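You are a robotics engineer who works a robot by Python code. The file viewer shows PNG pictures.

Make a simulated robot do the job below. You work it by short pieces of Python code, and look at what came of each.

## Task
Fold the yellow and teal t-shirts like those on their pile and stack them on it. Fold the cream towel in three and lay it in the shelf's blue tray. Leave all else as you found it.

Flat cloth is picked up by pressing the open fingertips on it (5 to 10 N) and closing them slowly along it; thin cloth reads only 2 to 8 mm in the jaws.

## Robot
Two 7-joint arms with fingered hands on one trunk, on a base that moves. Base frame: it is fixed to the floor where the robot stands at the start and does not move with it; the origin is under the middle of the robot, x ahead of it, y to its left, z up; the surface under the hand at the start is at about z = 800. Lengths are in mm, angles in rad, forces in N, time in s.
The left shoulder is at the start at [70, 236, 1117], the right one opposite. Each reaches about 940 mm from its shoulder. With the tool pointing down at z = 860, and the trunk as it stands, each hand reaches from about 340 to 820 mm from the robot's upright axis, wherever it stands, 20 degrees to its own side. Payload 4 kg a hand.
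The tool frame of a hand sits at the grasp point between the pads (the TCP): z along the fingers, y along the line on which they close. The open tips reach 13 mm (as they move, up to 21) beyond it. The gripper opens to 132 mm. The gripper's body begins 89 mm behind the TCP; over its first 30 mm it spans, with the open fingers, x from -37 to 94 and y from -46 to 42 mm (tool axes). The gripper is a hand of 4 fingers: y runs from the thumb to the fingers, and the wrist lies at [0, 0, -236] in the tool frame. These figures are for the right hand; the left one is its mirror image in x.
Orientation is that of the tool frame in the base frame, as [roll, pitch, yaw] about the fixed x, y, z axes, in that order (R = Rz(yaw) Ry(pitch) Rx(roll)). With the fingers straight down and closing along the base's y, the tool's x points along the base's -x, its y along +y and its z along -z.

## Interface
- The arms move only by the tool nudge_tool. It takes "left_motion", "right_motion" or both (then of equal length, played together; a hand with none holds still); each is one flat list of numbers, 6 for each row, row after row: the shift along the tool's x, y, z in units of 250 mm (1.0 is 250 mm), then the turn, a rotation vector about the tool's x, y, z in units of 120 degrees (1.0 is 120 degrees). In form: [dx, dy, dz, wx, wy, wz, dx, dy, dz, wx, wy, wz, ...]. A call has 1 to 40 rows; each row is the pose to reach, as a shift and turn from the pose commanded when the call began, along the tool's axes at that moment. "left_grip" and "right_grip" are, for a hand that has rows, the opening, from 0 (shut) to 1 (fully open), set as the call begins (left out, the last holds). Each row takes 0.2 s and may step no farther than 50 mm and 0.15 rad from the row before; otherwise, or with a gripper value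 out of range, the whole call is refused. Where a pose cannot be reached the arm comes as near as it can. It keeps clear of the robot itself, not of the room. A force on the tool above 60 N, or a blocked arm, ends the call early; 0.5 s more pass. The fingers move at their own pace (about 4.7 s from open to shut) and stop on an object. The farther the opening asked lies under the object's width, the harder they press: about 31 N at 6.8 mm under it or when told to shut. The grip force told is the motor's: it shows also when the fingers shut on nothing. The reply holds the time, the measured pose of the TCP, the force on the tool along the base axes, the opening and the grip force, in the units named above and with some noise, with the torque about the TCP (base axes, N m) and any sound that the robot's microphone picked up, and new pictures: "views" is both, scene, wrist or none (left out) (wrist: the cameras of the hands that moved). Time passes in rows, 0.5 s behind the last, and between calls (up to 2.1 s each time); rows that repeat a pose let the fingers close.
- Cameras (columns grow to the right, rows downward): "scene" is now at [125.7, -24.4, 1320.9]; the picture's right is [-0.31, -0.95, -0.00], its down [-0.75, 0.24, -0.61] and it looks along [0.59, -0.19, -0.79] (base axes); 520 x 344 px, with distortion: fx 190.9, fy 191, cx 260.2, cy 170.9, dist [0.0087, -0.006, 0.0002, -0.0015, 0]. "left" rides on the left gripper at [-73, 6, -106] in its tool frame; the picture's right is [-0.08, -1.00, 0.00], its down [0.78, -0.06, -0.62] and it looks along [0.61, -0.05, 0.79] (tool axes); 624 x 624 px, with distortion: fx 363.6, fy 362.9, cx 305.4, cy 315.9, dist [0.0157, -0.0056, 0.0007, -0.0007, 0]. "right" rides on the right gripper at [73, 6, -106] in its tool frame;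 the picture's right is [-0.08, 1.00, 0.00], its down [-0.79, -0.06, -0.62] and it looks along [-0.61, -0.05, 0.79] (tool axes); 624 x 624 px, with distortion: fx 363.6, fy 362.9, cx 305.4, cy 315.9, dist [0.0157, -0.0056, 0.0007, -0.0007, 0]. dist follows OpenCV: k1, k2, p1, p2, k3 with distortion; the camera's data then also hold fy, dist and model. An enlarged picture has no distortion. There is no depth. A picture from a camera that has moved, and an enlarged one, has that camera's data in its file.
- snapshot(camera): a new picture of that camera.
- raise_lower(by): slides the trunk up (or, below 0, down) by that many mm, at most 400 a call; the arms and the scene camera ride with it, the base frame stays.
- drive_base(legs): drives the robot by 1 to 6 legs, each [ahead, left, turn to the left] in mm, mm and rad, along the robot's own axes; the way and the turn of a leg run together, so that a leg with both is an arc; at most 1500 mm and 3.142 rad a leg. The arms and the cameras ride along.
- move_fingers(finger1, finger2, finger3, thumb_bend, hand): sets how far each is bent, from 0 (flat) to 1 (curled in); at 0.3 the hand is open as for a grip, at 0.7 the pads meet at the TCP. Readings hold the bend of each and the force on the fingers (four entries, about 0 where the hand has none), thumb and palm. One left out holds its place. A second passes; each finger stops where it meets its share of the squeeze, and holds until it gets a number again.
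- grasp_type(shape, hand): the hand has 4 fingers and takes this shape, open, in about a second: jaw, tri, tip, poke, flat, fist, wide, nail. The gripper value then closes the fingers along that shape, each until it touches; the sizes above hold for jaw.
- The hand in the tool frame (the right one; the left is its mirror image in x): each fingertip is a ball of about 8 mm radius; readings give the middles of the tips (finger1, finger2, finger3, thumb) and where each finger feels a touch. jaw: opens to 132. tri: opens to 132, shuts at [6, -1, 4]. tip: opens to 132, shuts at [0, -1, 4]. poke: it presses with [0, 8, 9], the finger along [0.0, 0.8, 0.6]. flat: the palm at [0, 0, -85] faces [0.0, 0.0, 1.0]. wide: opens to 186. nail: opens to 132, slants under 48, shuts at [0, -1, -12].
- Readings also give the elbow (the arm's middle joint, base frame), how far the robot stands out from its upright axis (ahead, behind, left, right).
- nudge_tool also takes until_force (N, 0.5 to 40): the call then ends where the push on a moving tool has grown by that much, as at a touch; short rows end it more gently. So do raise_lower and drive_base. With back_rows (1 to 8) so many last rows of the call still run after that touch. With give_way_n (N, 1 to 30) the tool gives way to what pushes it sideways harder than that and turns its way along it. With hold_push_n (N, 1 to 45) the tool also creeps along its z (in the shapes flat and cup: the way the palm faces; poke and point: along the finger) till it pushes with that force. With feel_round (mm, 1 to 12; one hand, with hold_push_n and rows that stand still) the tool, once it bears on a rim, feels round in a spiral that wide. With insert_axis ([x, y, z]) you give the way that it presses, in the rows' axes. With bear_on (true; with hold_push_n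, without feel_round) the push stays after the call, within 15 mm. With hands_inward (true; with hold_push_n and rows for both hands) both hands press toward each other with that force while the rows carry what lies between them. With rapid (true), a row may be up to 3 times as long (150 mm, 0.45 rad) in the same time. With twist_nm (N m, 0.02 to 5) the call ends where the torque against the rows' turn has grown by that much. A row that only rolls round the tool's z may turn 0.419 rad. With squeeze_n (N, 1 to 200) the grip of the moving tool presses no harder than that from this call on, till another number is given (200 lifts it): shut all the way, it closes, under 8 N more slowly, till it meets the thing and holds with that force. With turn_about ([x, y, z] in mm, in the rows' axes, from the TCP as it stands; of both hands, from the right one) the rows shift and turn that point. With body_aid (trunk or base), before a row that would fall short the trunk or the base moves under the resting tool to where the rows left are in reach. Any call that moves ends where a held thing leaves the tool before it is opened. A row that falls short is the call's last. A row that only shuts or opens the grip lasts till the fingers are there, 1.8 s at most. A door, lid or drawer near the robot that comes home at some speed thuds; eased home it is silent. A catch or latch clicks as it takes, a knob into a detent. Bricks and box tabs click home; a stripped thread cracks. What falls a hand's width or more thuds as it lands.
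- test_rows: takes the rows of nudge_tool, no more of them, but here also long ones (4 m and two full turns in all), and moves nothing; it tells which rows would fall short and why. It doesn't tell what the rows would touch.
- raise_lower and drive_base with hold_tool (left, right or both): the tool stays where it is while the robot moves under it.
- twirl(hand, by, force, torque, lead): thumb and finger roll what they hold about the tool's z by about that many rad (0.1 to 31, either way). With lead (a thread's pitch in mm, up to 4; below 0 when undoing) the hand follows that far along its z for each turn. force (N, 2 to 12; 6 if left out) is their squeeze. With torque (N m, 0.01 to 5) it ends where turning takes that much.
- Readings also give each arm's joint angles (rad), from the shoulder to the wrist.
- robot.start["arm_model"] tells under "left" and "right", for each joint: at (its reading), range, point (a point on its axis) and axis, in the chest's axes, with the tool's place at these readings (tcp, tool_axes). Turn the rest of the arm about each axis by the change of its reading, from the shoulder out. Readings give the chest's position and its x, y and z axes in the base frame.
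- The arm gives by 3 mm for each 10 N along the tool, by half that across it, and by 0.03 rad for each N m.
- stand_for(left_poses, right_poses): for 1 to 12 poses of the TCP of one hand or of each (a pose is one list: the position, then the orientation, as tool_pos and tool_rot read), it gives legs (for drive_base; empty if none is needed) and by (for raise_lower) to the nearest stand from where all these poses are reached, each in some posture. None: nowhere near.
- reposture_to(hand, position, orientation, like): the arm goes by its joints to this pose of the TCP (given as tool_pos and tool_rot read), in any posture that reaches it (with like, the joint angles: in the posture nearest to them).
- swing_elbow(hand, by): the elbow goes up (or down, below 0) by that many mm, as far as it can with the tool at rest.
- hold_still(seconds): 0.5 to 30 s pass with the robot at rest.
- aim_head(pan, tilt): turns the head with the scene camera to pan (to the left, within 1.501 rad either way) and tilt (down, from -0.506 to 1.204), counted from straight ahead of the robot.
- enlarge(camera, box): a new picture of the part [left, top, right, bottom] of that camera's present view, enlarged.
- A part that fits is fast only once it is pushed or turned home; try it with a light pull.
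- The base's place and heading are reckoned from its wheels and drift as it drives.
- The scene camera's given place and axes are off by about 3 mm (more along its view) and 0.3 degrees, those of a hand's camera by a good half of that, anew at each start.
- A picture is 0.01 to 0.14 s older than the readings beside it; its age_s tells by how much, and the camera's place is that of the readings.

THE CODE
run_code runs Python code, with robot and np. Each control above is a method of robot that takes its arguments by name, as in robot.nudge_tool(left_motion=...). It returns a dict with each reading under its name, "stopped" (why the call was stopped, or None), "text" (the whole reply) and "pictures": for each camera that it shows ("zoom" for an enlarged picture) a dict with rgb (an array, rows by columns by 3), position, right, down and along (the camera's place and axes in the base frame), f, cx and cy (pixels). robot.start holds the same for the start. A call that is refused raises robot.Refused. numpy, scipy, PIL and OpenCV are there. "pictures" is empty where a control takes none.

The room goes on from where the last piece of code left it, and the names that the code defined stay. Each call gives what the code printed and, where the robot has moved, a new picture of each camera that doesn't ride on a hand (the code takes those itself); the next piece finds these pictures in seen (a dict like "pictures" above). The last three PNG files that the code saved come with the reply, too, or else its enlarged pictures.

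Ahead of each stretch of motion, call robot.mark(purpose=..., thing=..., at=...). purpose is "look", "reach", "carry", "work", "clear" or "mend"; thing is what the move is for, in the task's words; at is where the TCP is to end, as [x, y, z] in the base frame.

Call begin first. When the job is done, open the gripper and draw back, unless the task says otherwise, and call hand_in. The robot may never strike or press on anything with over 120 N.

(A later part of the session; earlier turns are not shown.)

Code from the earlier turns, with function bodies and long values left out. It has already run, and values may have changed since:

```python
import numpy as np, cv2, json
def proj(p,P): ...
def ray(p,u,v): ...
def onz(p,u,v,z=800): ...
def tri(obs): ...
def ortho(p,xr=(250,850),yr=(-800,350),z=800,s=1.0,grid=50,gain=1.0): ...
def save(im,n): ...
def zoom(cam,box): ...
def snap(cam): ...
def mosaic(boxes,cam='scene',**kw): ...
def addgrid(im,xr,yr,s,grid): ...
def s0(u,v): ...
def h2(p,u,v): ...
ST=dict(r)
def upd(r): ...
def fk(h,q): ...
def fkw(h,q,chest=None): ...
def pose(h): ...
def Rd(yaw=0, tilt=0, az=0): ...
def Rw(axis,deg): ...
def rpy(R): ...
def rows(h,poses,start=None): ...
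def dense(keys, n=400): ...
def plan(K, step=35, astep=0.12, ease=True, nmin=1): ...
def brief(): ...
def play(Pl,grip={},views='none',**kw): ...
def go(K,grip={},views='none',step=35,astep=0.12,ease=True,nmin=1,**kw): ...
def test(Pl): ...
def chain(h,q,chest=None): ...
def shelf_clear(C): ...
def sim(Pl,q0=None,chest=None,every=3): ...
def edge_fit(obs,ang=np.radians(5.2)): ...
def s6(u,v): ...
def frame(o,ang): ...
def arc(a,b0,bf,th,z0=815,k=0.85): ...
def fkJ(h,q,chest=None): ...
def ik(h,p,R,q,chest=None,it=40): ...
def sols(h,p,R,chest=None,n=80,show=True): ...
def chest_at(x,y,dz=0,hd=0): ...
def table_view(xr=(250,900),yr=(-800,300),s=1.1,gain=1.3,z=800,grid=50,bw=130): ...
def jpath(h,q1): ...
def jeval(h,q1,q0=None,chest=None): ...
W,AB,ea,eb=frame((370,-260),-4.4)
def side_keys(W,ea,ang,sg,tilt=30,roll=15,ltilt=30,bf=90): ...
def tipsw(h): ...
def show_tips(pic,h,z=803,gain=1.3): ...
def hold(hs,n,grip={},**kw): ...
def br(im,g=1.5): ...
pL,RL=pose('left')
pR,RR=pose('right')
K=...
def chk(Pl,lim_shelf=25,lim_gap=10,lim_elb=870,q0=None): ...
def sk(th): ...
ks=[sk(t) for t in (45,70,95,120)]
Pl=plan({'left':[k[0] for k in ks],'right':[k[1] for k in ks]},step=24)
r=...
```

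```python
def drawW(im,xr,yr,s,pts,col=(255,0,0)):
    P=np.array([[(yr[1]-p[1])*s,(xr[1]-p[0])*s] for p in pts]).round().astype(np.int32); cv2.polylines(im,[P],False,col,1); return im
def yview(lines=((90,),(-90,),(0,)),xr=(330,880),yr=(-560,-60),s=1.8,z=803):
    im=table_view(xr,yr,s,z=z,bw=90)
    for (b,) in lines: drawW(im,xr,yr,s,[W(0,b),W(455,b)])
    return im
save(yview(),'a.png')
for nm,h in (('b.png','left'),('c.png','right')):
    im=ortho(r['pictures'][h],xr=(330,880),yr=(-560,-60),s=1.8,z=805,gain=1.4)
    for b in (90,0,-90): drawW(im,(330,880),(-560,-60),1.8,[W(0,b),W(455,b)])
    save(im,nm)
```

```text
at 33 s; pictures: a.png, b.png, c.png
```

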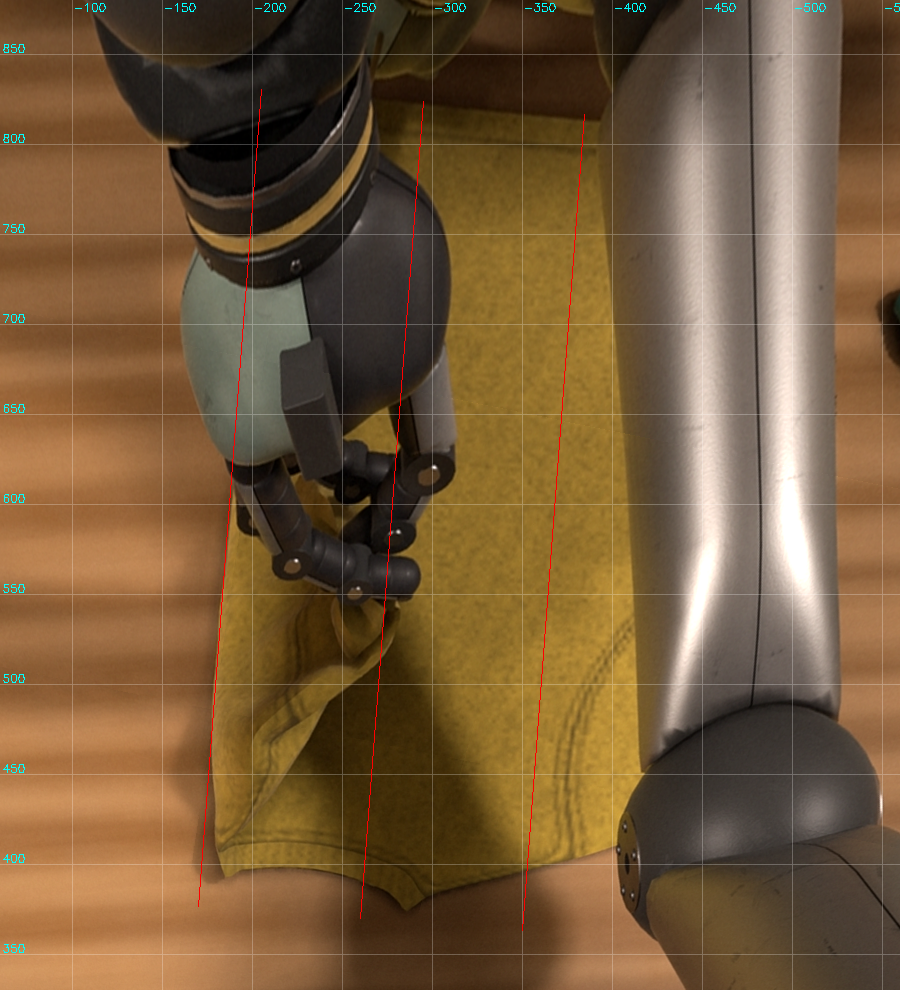

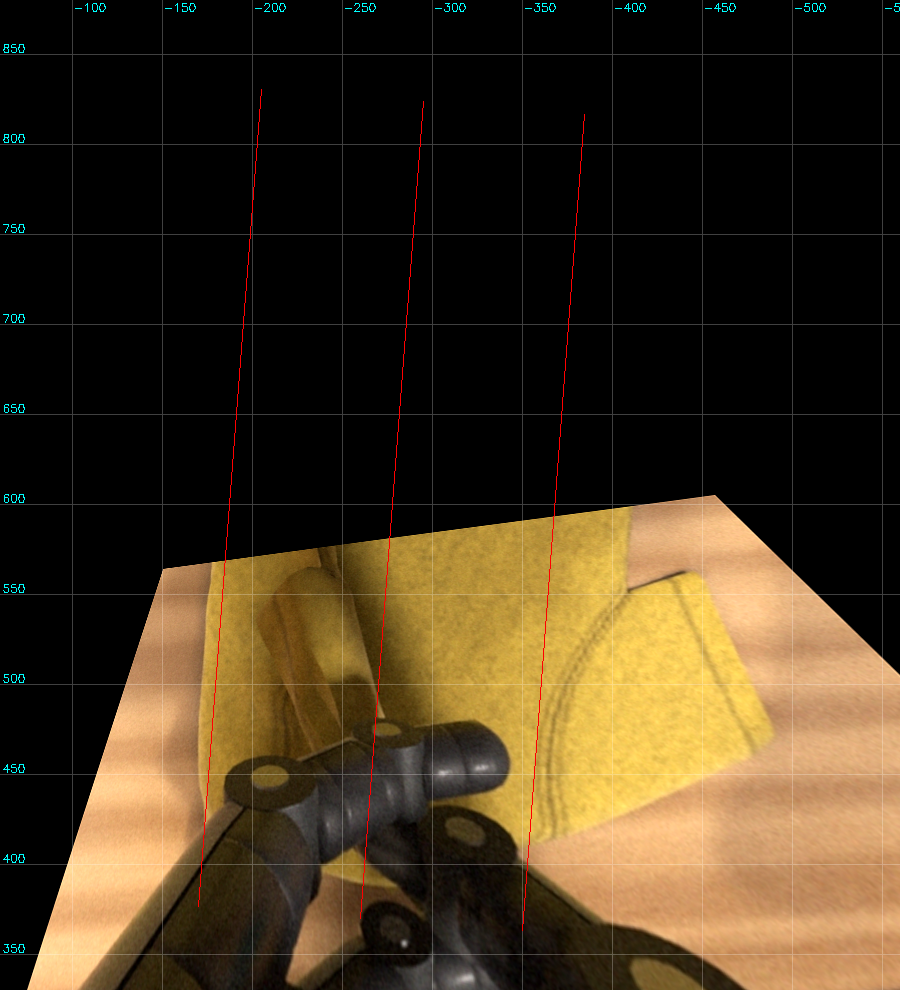

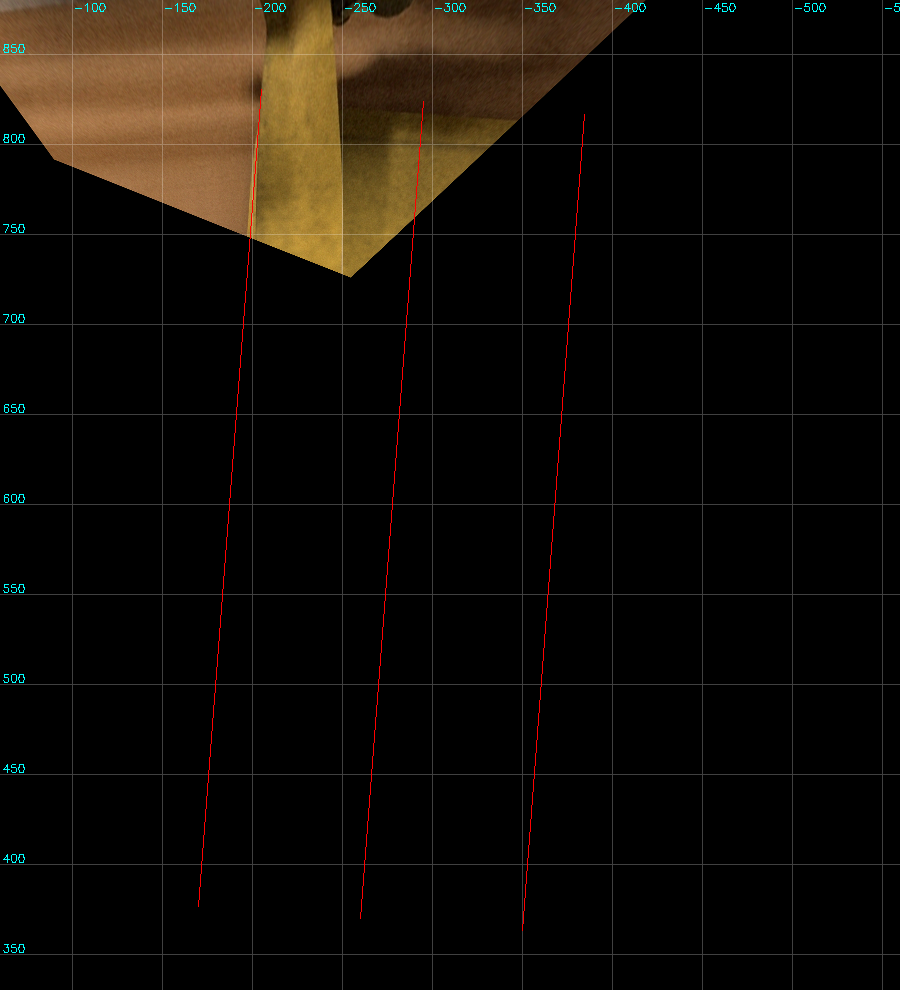

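```python
pL,RL=pose('left'); pR,RR=pose('right')
RLe=Rd(14,12,-94); RRe=Rw(ea,26)@Rd(-4.4,30,-4.4)
K={'left':[(W(132,52,880),Rd(6,16,-94)),(W(133,52,850),Rd(10,14,-94)),(W(133,40,829),RLe)],
   'right':[(W(434,86,843),RR),(W(434,92,835),RRe),(W(434,88,828),RRe)]}
Pl=plan(K,step=16)
if chk(Pl):
    r=play(Pl,views='wrist'); brief()
    im=yview(lines=((125,),(35,),(-55,))); save(im,'a.png')
    save(br(r['pictures']['left']['rgb'],1.2),'b.png'); save(br(r['pictures']['right']['rgb'],1.7),'c.png')
```

```text
n 8 {'gap': 62, 'shelf': 83, 'elb': 933, 'err': 0} OK 
left [ 506. -230.  830.] F [-0.1, 0.3, 1.2] w 0.0 gf 31.7 q [ 1.79  0.12 -1.95  1.68 -0.99  0.2  -1.31] elb [437.1, 96.0, 1232.1]
right [ 810. -205.  828.] F [0.0, 0.3, 0.4] w 0.0 gf 14.2 q [ 0.79 -0.   -0.13  1.11 -0.88 -1.09 -0.31] elb [365.0, -382.0, 945.0]
at 35 s; pictures: scene, a.png, b.png, c.png
```

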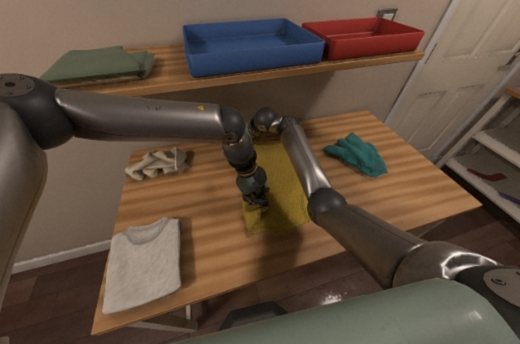

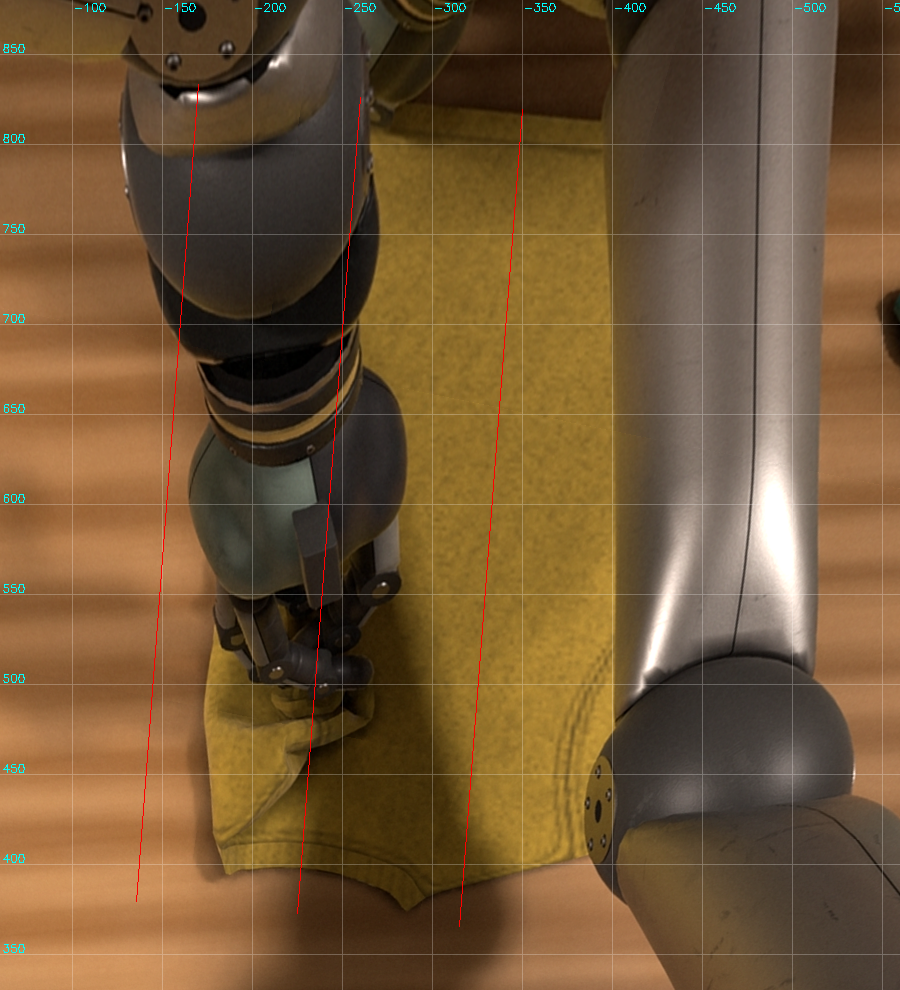

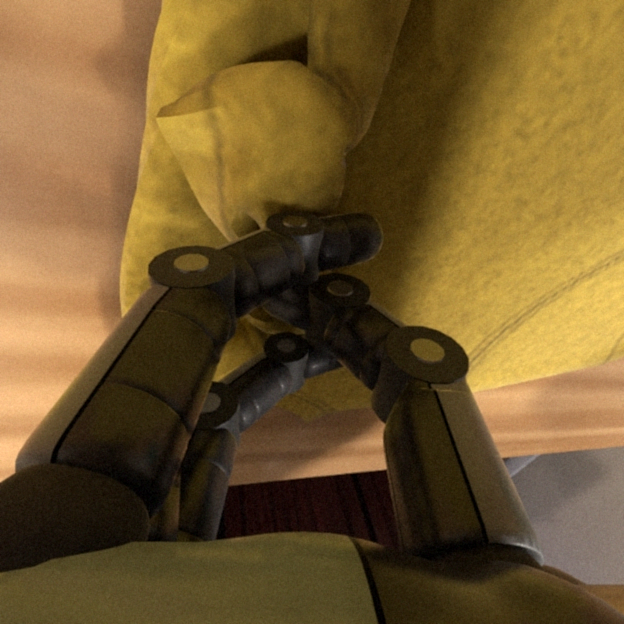

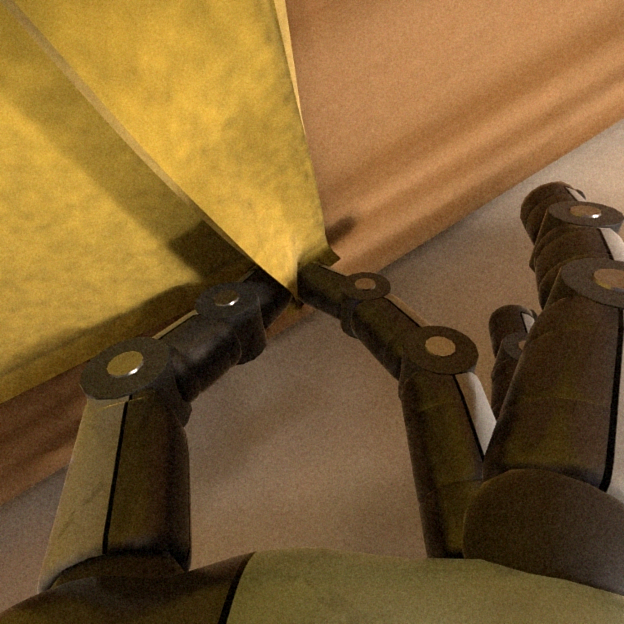

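```python
robot.mark(purpose='mend',thing='yellow t-shirt, lay left side back flat',at=W(130,233,818).tolist())
Rt=Rd(-4.4,29,-4.4)
K={'left':[(W(133,62,880),Rd(4,10,-94)),(W(133,97,920),Rd(-8,6,-94)),(W(133,160,888),Rd(-22)),(W(133,212,842),Rd(-33)),(W(134,232,819),Rd(-36))],
   'right':[(W(434,88,840),Rw(ea,20)@Rt),(W(434,95,851),Rw(ea,14)@Rt),(W(434,118,842),Rw(ea,8)@Rt),(W(434,140,826),Rw(ea,2)@Rt),(W(433,150,817),Rt)]}
Pl=plan(K,step=26)
if chk(Pl):
    r=play(Pl,views='wrist'); brief()
    save(yview(lines=((125,),(35,),(-55,)),yr=(-520,100),s=1.6),'a.png')
    save(br(r['pictures']['left']['rgb'],1.2),'b.png'); save(br(r['pictures']['right']['rgb'],1.7),'c.png')
```

```text
n 13 {'gap': 72, 'shelf': 60, 'elb': 949, 'err': 0} OK 
left [521. -39. 820.] F [-0.5, -1.1, 3.4] w 0.0 gf 31.4 q [ 1.98  0.36 -2.23  1.88 -0.98  0.21 -2.31] elb [409.0, 183.9, 1280.9]
right [ 812. -143.  818.] F [0.4, 0.2, 1.9] w 0.0 gf 18.7 q [ 1.04 -0.12 -0.6   0.78 -0.61 -1.26 -0.34] elb [404.0, -327.1, 1016.0]
at 38 s; pictures: scene, a.png, b.png, c.png
```

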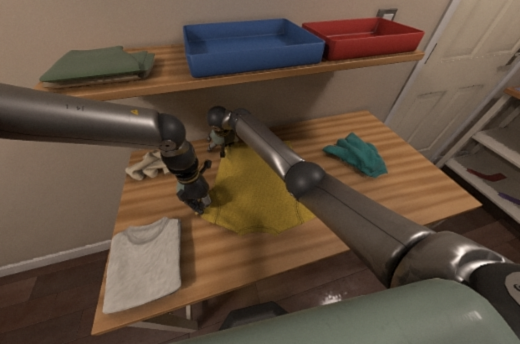

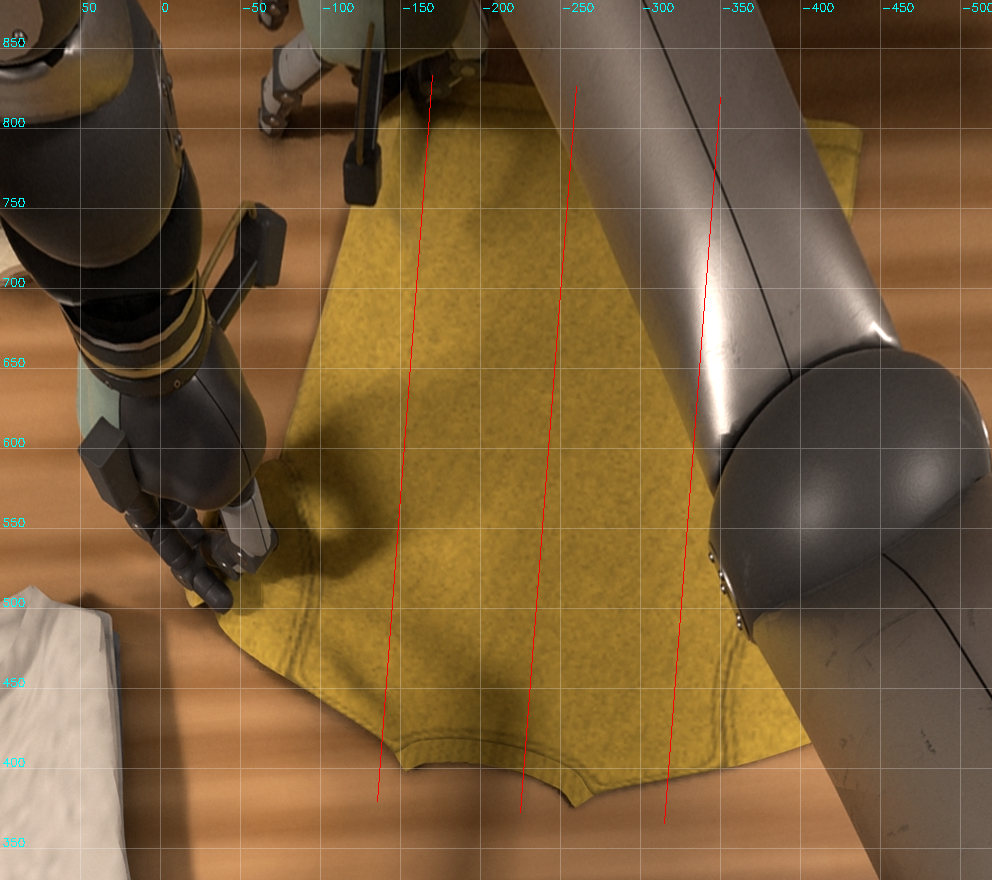

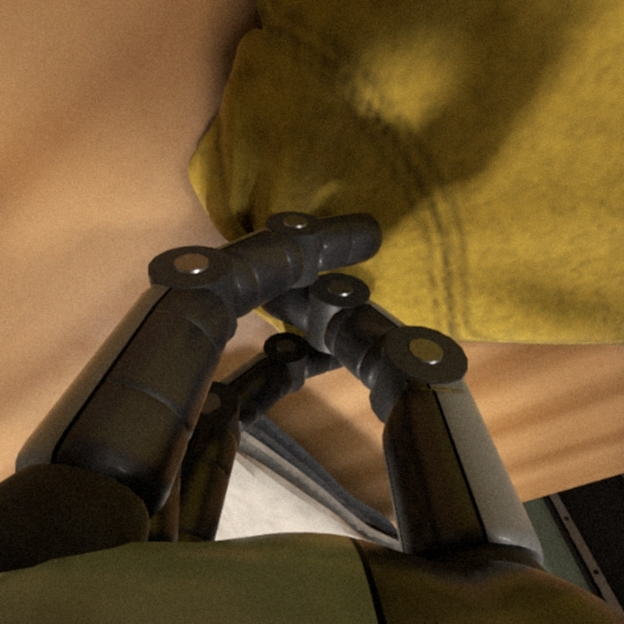

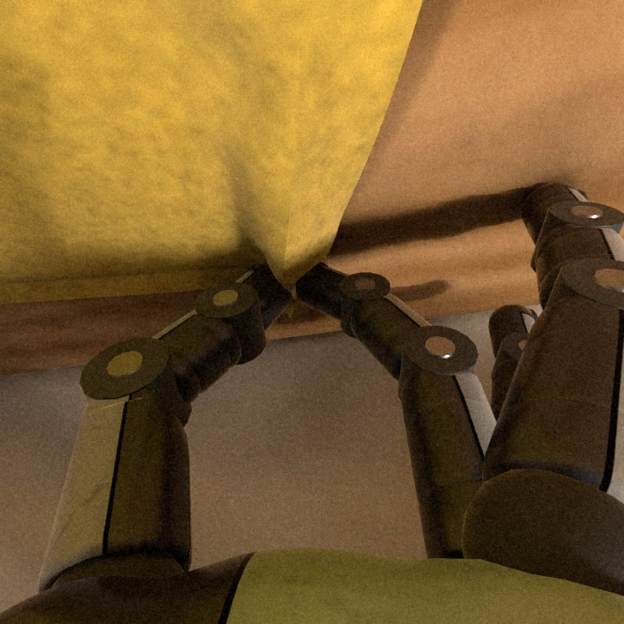

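```python
pL,RL=pose('left'); pR,RR=pose('right')
nL=np.array([0.587,0.81,0])
Pl={'left':[(pL+nL*d+[0,0,-2.5],RL) for d in (0,2,5,8,11,14,16,17,17)],'right':[(pR+eb*d+[0,0,-2.5],RR) for d in (0,2,5,8,11,14,16,17,17)]}
r=play(Pl,grip={'left':0.28,'right':0.28}); brief()
r=go({'left':[(pose('left')[0]+[0,0,45],RL)],'right':[(pose('right')[0]+[-15,-5,28],RR)]},step=20,views='wrist'); brief()
save(yview(lines=(),yr=(-520,100),s=1.6),'a.png')
save(br(r['pictures']['left']['rgb'],1.2),'b.png'); save(br(r['pictures']['right']['rgb'],1.7),'c.png')
```

```text
left [531. -25. 816.] F [-0.2, 0.3, 1.2] w 25.4 gf 0.9 q [ 1.97  0.38 -2.25  1.86 -0.97  0.21 -2.35] elb [408.1, 191.1, 1278.0]
right [ 814. -126.  814.] F [-0.1, 0.3, 0.1] w 38.6 gf 0.0 q [ 1.07 -0.16 -0.63  0.71 -0.56 -1.23 -0.36] elb [406.1, -313.0, 1026.0]
left [531. -25. 861.] F [-0.1, -0.2, -0.1] w 37.1 gf 0.1 q [ 2.06  0.4  -2.21  1.89 -1.02  0.29 -2.35] elb [394.0, 198.1, 1304.0]
right [ 799. -131.  842.] F [0.1, 0.4, 0.0] w 38.6 gf 0.0 q [ 1.02 -0.13 -0.55  0.88 -0.67 -1.36 -0.31] elb [400.0, -324.1, 1009.1]
at 43 s; pictures: scene, a.png, b.png, c.png
```

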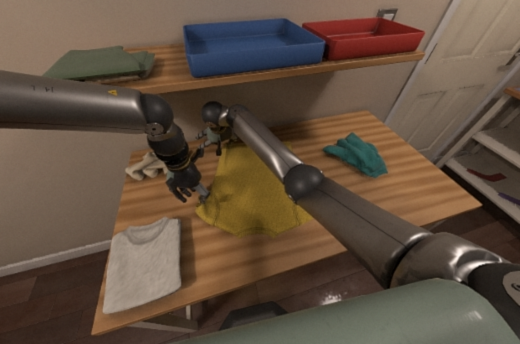

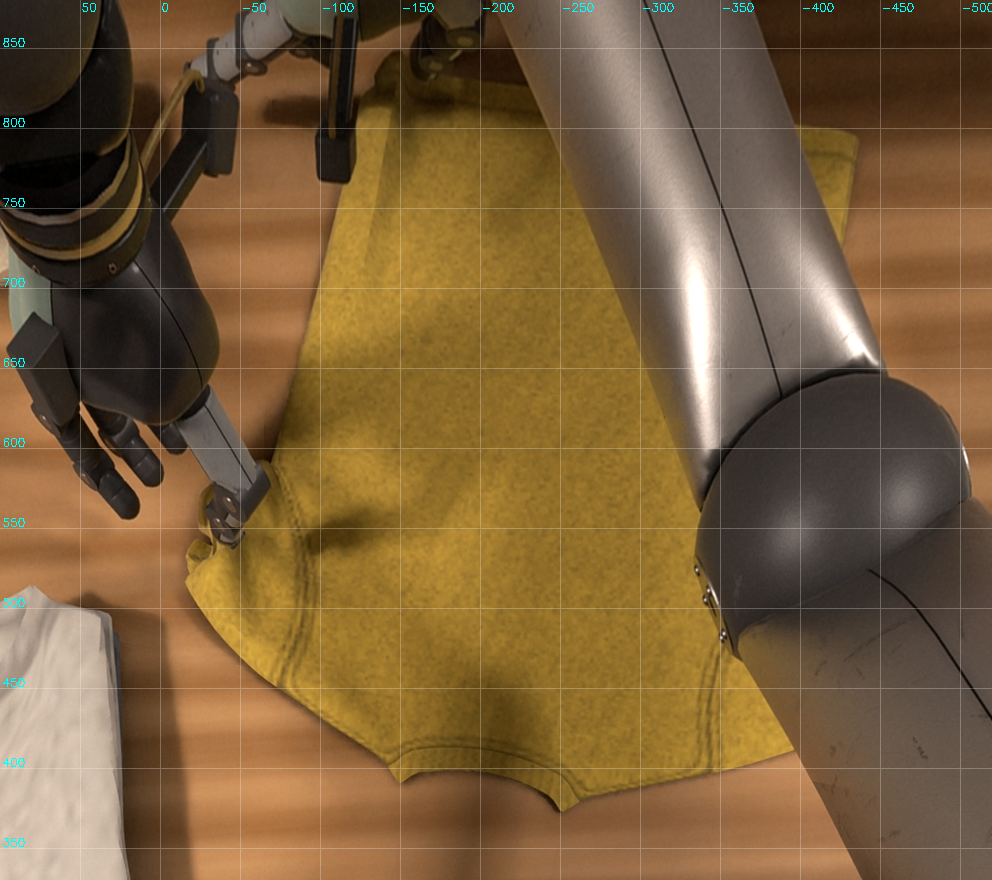

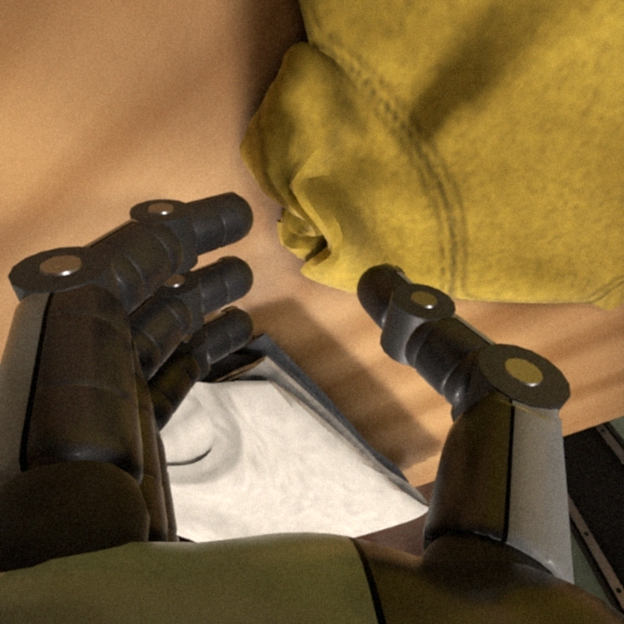

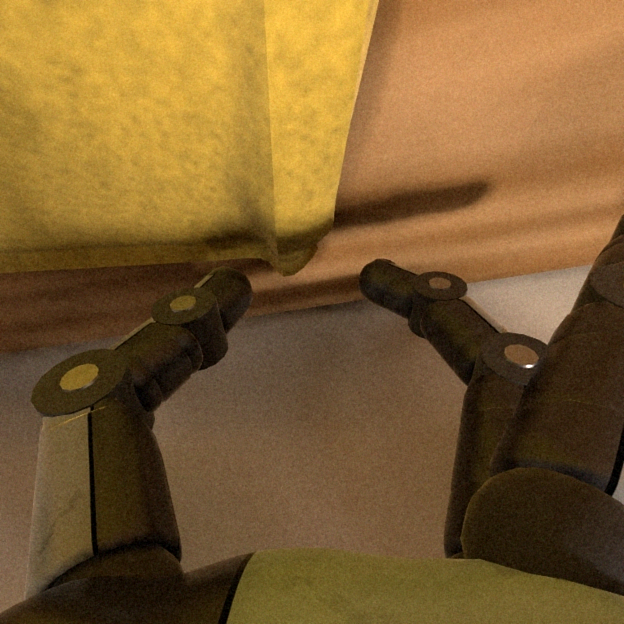

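```python
save(br(zoom('left',[200,20,500,320])['rgb'],1.4),'a.png'); save(br(zoom('right',[180,100,420,340])['rgb'],2.0),'b.png')
save(cv2.resize(br(zoom('scene',[180,180,255,235])['rgb'],1.5),None,fx=2,fy=2),'c.png')
Lp=r['pictures']['left']; Rp=r['pictures']['right']
for uv in [(241,150),(298,43),(302,272),(280,235),(330,250),(445,295)]: print(uv,np.round(onz(Lp,*uv,808)))
for uv in [(333,232),(290,274),(378,0),(268,0),(0,275)]: print(uv,np.round(onz(Rp,*uv,804)))
```

```text
(241, 150) [574. -20. 808.]
(298, 43) [591. -59. 808.]
(302, 272) [511. -11. 808.]
(280, 235) [534. -13. 808.]
(330, 250) [514. -29. 808.]
(445, 295) [459. -69. 808.]
(333, 232) [ 817. -120.  804.]
(290, 274) [ 850. -145.  804.]
(378, 0) [ 734. -104.  804.]
(268, 0) [ 730. -128.  804.]
(0, 275) [ 821. -284.  804.]
at 43 s; pictures: a.png, b.png, c.png
```

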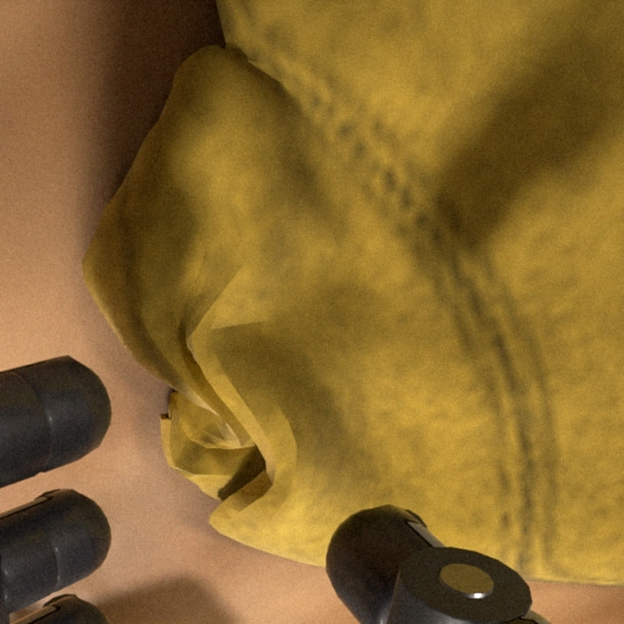

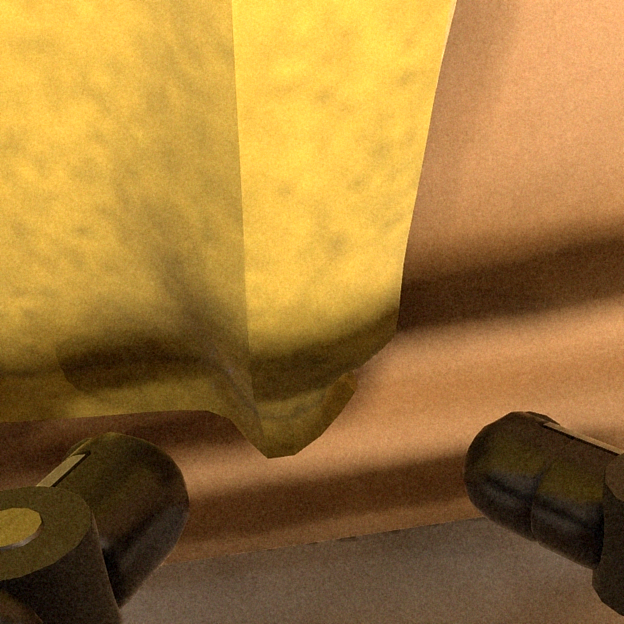

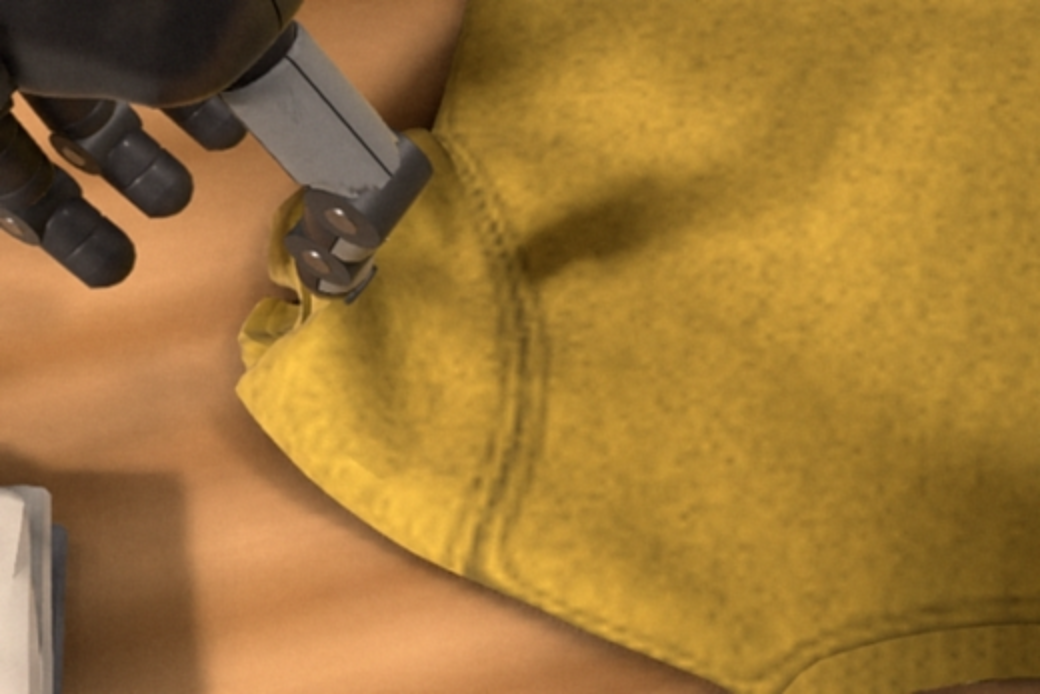

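```python
for uv in [(0,352),(300,310),(480,285),(600,268)]: print(uv,np.round(onz(Rp,*uv,800)))
save(br(zoom('right',[200,230,480,380])['rgb'],3.0),'a.png')
Sx=snap('scene')
for dx,dy in [(0,0),(60,20),(80,30)]:
    ch=(np.array(ST['chest position'])+[dx,dy,0],np.array(ST['chest axes']).T); print(dx,dy)
    for tl in (15,28):
        print(' tilt',tl); 
        for q in sols('right',np.array([785,-120,815.]),Rd(-99,tl,81),ch,n=40,show=False):
            C=chain('right',q,ch); print('  ',np.round(q,2),np.round(C[9]),round(shelf_clear(C)))
save(table_view((330,960),(-560,120),1.5,z=800,bw=100),'b.png')
```

```text
(0, 352) [ 932. -396.  800.]
(300, 310) [ 906. -148.  800.]
(480, 285) [894. -35. 800.]
(600, 268) [887.  28. 800.]
0 0
 tilt 15
 tilt 28
   [ 1.47 -0.2  -2.49  0.19 -0.43  1.08  2.98] [ 429. -296. 1108.] 40
   [ 1.26 -0.21  0.31  0.18 -0.42 -1.28  0.65] [ 432. -322. 1090.] 72
   [ 1.31 -0.3   0.54  0.16  0.42 -1.27 -0.15] [ 429. -296. 1107.] 50
60 20
 tilt 15
   [ 1.66 -0.06 -2.17  0.71 -0.94  0.64  2.72] [ 502. -316. 1179.] -26
   [ 1.53 -0.19 -1.83  0.28 -1.28  0.44  2.28] [ 491. -269. 1143.] -17
   [ 0.93 -0.35 -0.08  0.85  0.63 -1.72 -0.13] [ 436. -242.  997.] 69
   [ 0.87 -0.34  0.06  0.95 -0.1  -1.74  0.47] [ 428. -251.  979.] 69
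   [ 1.08 -0.23  0.16  0.57 -1.12 -1.57  1.39] [ 471. -290. 1034.] 69
   [ 1.45 -0.38  0.89  0.07  1.27 -0.86 -0.89] [ 488. -257. 1145.] -10
   [ 1.68 -0.37  2.55  0.59  1.1   0.55 -1.77] [ 488. -256. 1176.] -20
 tilt 28
   [ 1.68  0.15 -2.19  0.99 -0.59  0.6   2.89] [ 504. -391. 1188.] -12
   [ 1.55  0.17 -1.83  0.87 -0.94  0.45  2.57] [ 504. -392. 1151.] -6
   [ 1.27  0.04 -0.83  0.51 -1.39 -0.33  1.97] [ 496. -357. 1084.] 31
   [ 0.99 -0.25  0.41  0.7  -1.21 -1.56  1.32] [ 456. -291. 1003.] 88
   [ 1.71 -0.34  2.55  0.75  1.13  0.28 -1.91] [ 491. -266. 1186.] -15
80 30
 tilt 15
   [ 1.65  0.05 -2.02  0.88 -1.02  0.47  2.69] [ 525. -344. 1182.] -33
   [ 1.4   0.   -1.21  0.56 -1.44 -0.19  2.21] [ 521. -326. 1117.] -4
   [ 0.82 -0.32 -0.13  1.05  0.52 -1.81 -0.02] [ 438. -243.  964.] 69
   [ 0.79 -0.34  0.04  1.09 -0.1  -1.81  0.45] [ 431. -240.  957.] 69
   [ 1.04 -0.26  0.3   0.65 -1.36 -1.7   1.57] [ 483. -274. 1020.] 69
 tilt 28
   [ 1.7   0.23 -2.15  1.12 -0.61  0.52  2.88] [ 521. -408. 1194.] -20
   [ 1.55  0.26 -1.81  1.04 -0.93  0.37  2.62] [ 520. -415. 1152.] -8
   [ 1.22  0.16 -0.91  0.79 -1.41 -0.27  2.14] [ 509. -385. 1064.] 30
   [ 0.79 -0.38  0.08  1.1   0.7  -1.79 -0.33] [ 428. -229.  960.] 88
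   [ 0.96 -0.31  0.58  0.79 -1.41 -1.72  1.43] [ 467. -265.  995.] 88
at 43 s; pictures: a.png, b.png
```

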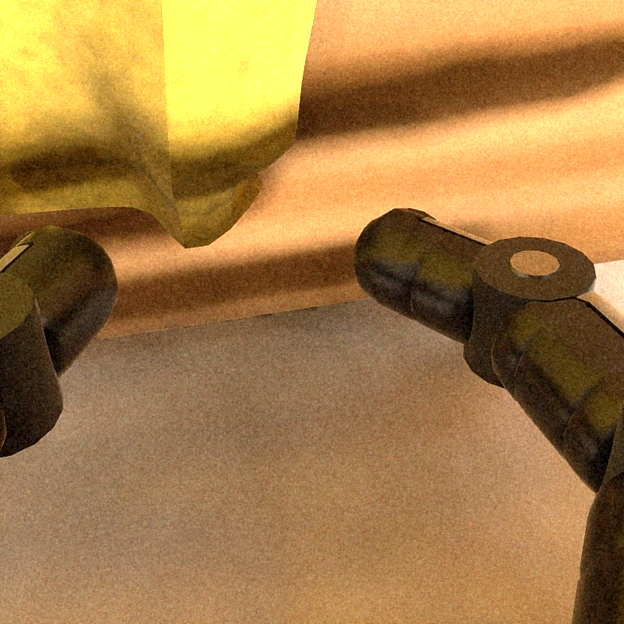

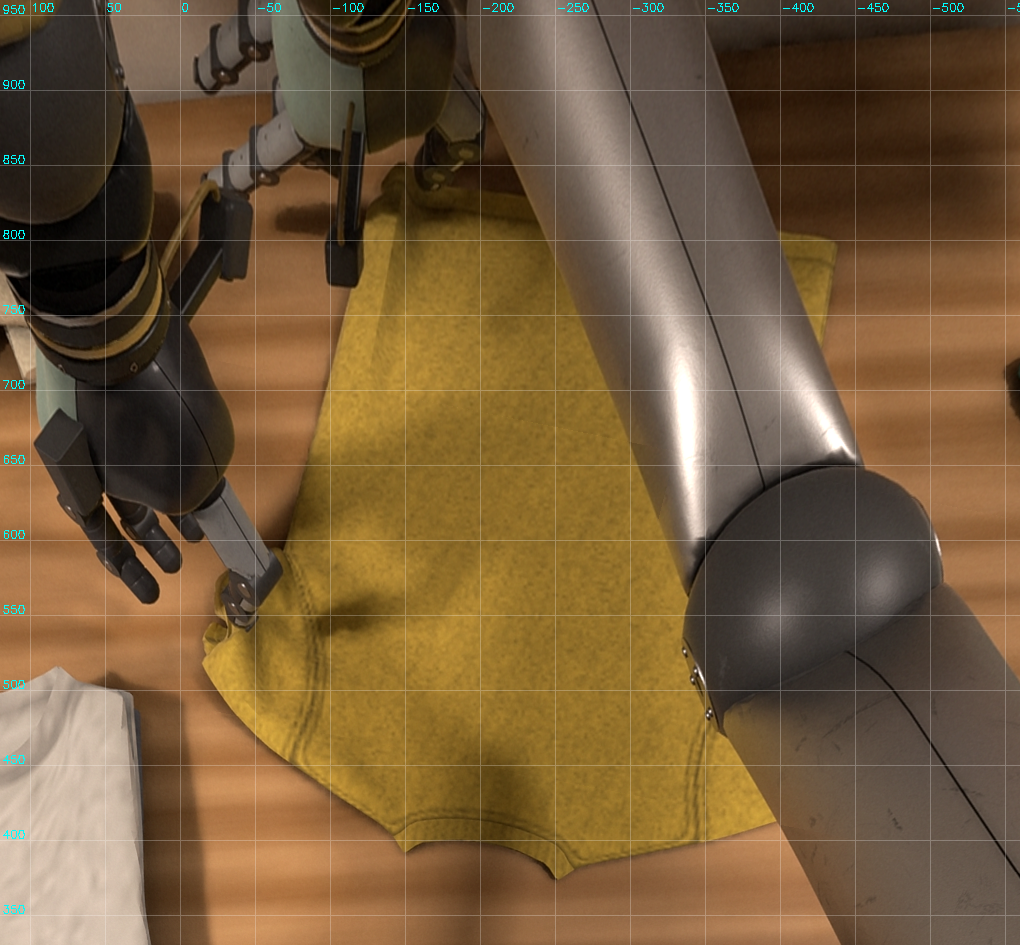

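```python
ZL=zoom('left',[200,20,500,320]); ZS=zoom('scene',[180,180,255,235])
for a,b in [((210,520),(237,388)),((178,395),(268,298)),((195,445),(262,330)),((85,265),(290,195))]:
    print(tri([(ZL,*a),h2(ZS,*b)]), np.round(onz(ZL,*a,812)))
```

```text
(array([512.97668375, -14.53981226, 809.36691132]), [2.8292064782274857, 2.829206478227564]) [514. -12. 812.]
(array([541.74146016, -22.57832682, 805.30165594]), [1.4630571735766313, 1.4630571735766487]) [544. -23. 812.]
(array([530.57938374, -20.83103532, 807.50291666]), [2.282361207264666, 2.282361207264678]) [532. -20. 812.]
(array([574.12076276, -25.32247254, 807.30215434]), [4.741319309719176, 4.741319309719169]) [575. -22. 812.]
at 43 s; pictures: 137_zoom.png, 138_zoom.png
```

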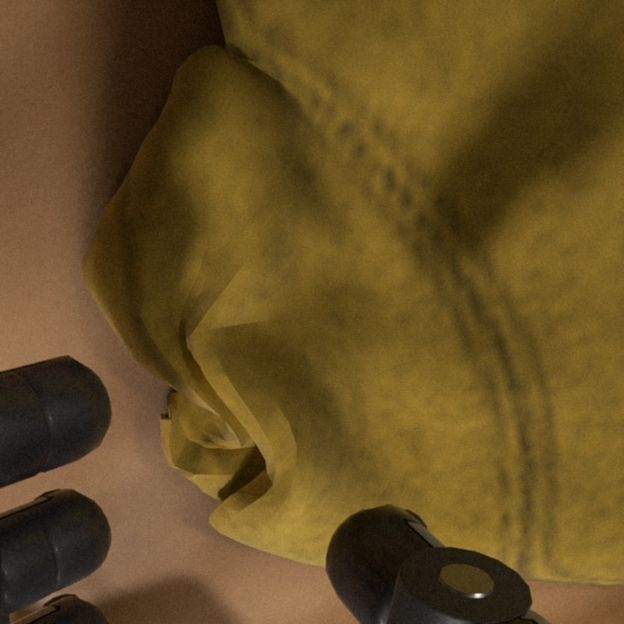

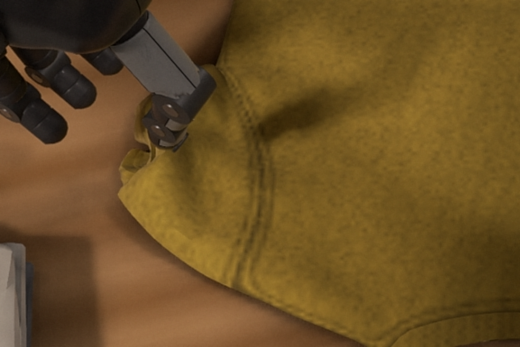

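```python
robot.mark(purpose='mend',thing='yellow t-shirt, draw left sleeve out flat',at=[530,-10,825])
Rl=Rd(-28,14,-118); off=Rl@np.array([0,44.5,5.3]); print(off)
t0=np.array([533,-15.5,816.])
Pl=plan({'left':[(t0-off+[3,8,34],Rl),(t0-off+[0,2,14],Rl),(t0-off,Rl)]},step=9,astep=0.06)
if chk(Pl):
    r=play(Pl,grip={'left':0.55},views='wrist'); brief(); print(np.round(tipsw('left')))
    save(br(r['pictures']['left']['rgb'],1.3),'a.png')
```

```text
[ 19.66896828  36.99194919 -15.9080917 ]
n 11 {'gap': 92, 'shelf': 45, 'elb': 1259, 'err': 0} OK 
left [513. -53. 831.] F [-0.1, 0.1, 0.3] w 72.2 gf 0.0 q [ 1.92  0.5  -2.16  1.85 -0.91  0.35 -2.29] elb [397.9, 230.1, 1260.0]
right [ 799. -131.  842.] F [0.0, 0.3, 0.0] w 38.6 gf 0.1 q [ 1.02 -0.13 -0.55  0.88 -0.67 -1.36 -0.31] elb [401.0, -324.0, 1009.9]
[[552. -27. 815.]
 [533. -16. 815.]
 [512.  -5. 817.]
 [492. -92. 838.]]
at 45 s; pictures: scene, a.png
```

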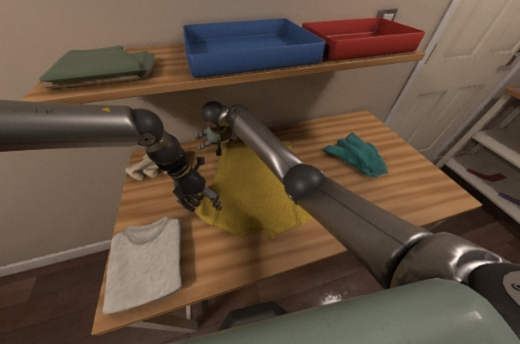

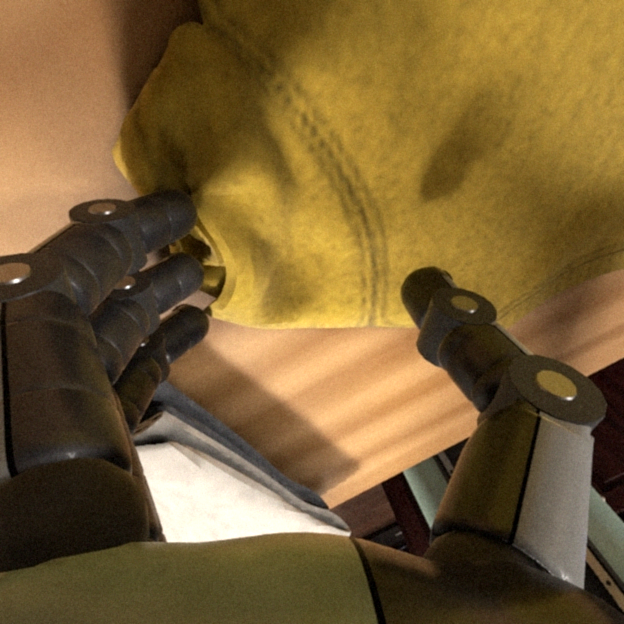

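```python
r=hold(['left'],5,hold_push_n=3); brief(); print(np.round(tipsw('left')))
pL,RL=pose('left'); d=np.array([0.33,0.94,0])
r=play({'left':[(pL+d*s,RL) for s in (3,8,14,20,26,31,34)]},hold_push_n=3,views='wrist'); brief(); print(np.round(tipsw('left')))
save(br(r['pictures']['left']['rgb'],1.3),'a.png'); save(table_view((330,760),(-330,150),2,z=802,bw=90),'b.png')
```

```text
left [513. -53. 826.] F [0.0, -0.1, 0.8] w 72.2 gf 0.0 q [ 1.92  0.5  -2.17  1.84 -0.91  0.34 -2.3 ] elb [398.9, 229.0, 1257.0]
right [ 799. -131.  842.] F [0.0, 0.3, 0.0] w 38.6 gf 0.1 q [ 1.02 -0.13 -0.55  0.88 -0.67 -1.36 -0.31] elb [401.0, -324.0, 1009.9]
[[552. -27. 810.]
 [534. -17. 811.]
 [513.  -6. 812.]
 [492. -93. 833.]]
left [524. -23. 824.] F [-0.7, -1.7, 5.4] w 71.8 gf 0.1 q [ 1.92  0.55 -2.2   1.82 -0.91  0.36 -2.37] elb [391.1, 245.1, 1256.2]
right [ 799. -131.  842.] F [0.0, 0.3, 0.0] w 38.6 gf 0.0 q [ 1.02 -0.13 -0.55  0.88 -0.67 -1.36 -0.31] elb [401.0, -324.0, 1009.9]
[[563.   3. 808.]
 [543.  13. 809.]
 [523.  25. 810.]
 [502. -62. 831.]]
at 48 s; pictures: scene, a.png, b.png
```

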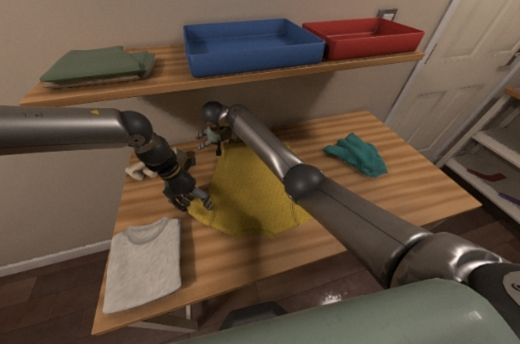

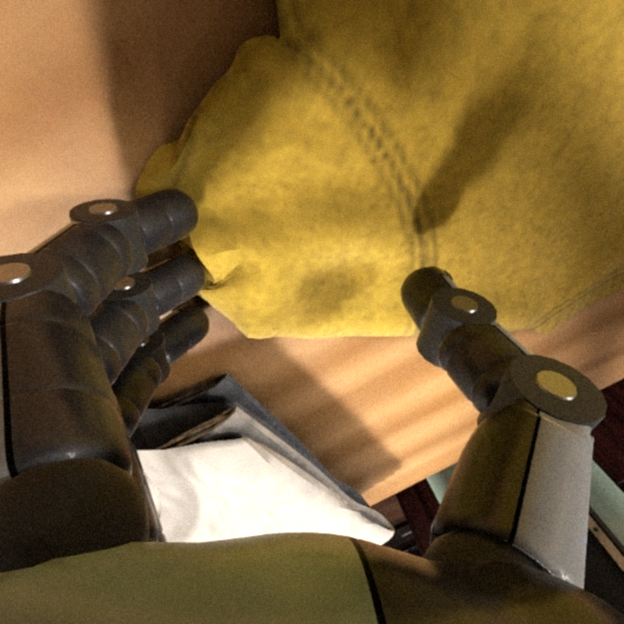

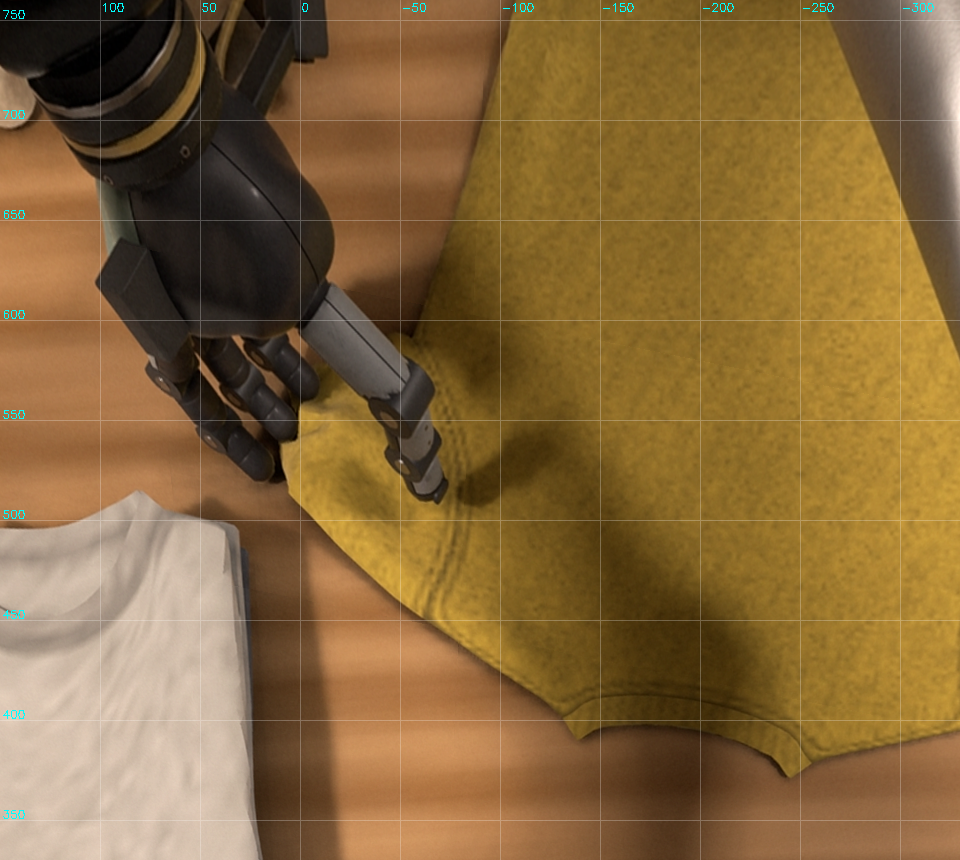

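```python
pL,RL=pose('left')
r=go({'left':[(pL+[3,3,20],RL),(np.array([535,0,880.]),Rd(-55))]},step=25,grip={'left':0.3},views='wrist'); brief()
Lp=r['pictures']['left']; save(br(Lp['rgb'],1.3),'a.png'); save(table_view((330,760),(-330,150),2,z=802,bw=90),'b.png')
save(ortho(Lp,(450,650),(-130,70),z=804,s=4,grid=20,gain=1.3),'c.png')
```

```text
left [535.   0. 877.] F [-0.1, -0.3, 0.1] w 39.8 gf 0.1 q [ 2.12  0.45 -2.25  1.9  -1.02  0.34 -2.73] elb [381.1, 212.6, 1317.9]
right [ 799. -131.  842.] F [0.0, 0.4, 0.2] w 38.6 gf 0.1 q [ 1.02 -0.13 -0.55  0.88 -0.67 -1.36 -0.31] elb [401.0, -324.0, 1009.9]
at 50 s; pictures: scene, a.png, b.png, c.png
```

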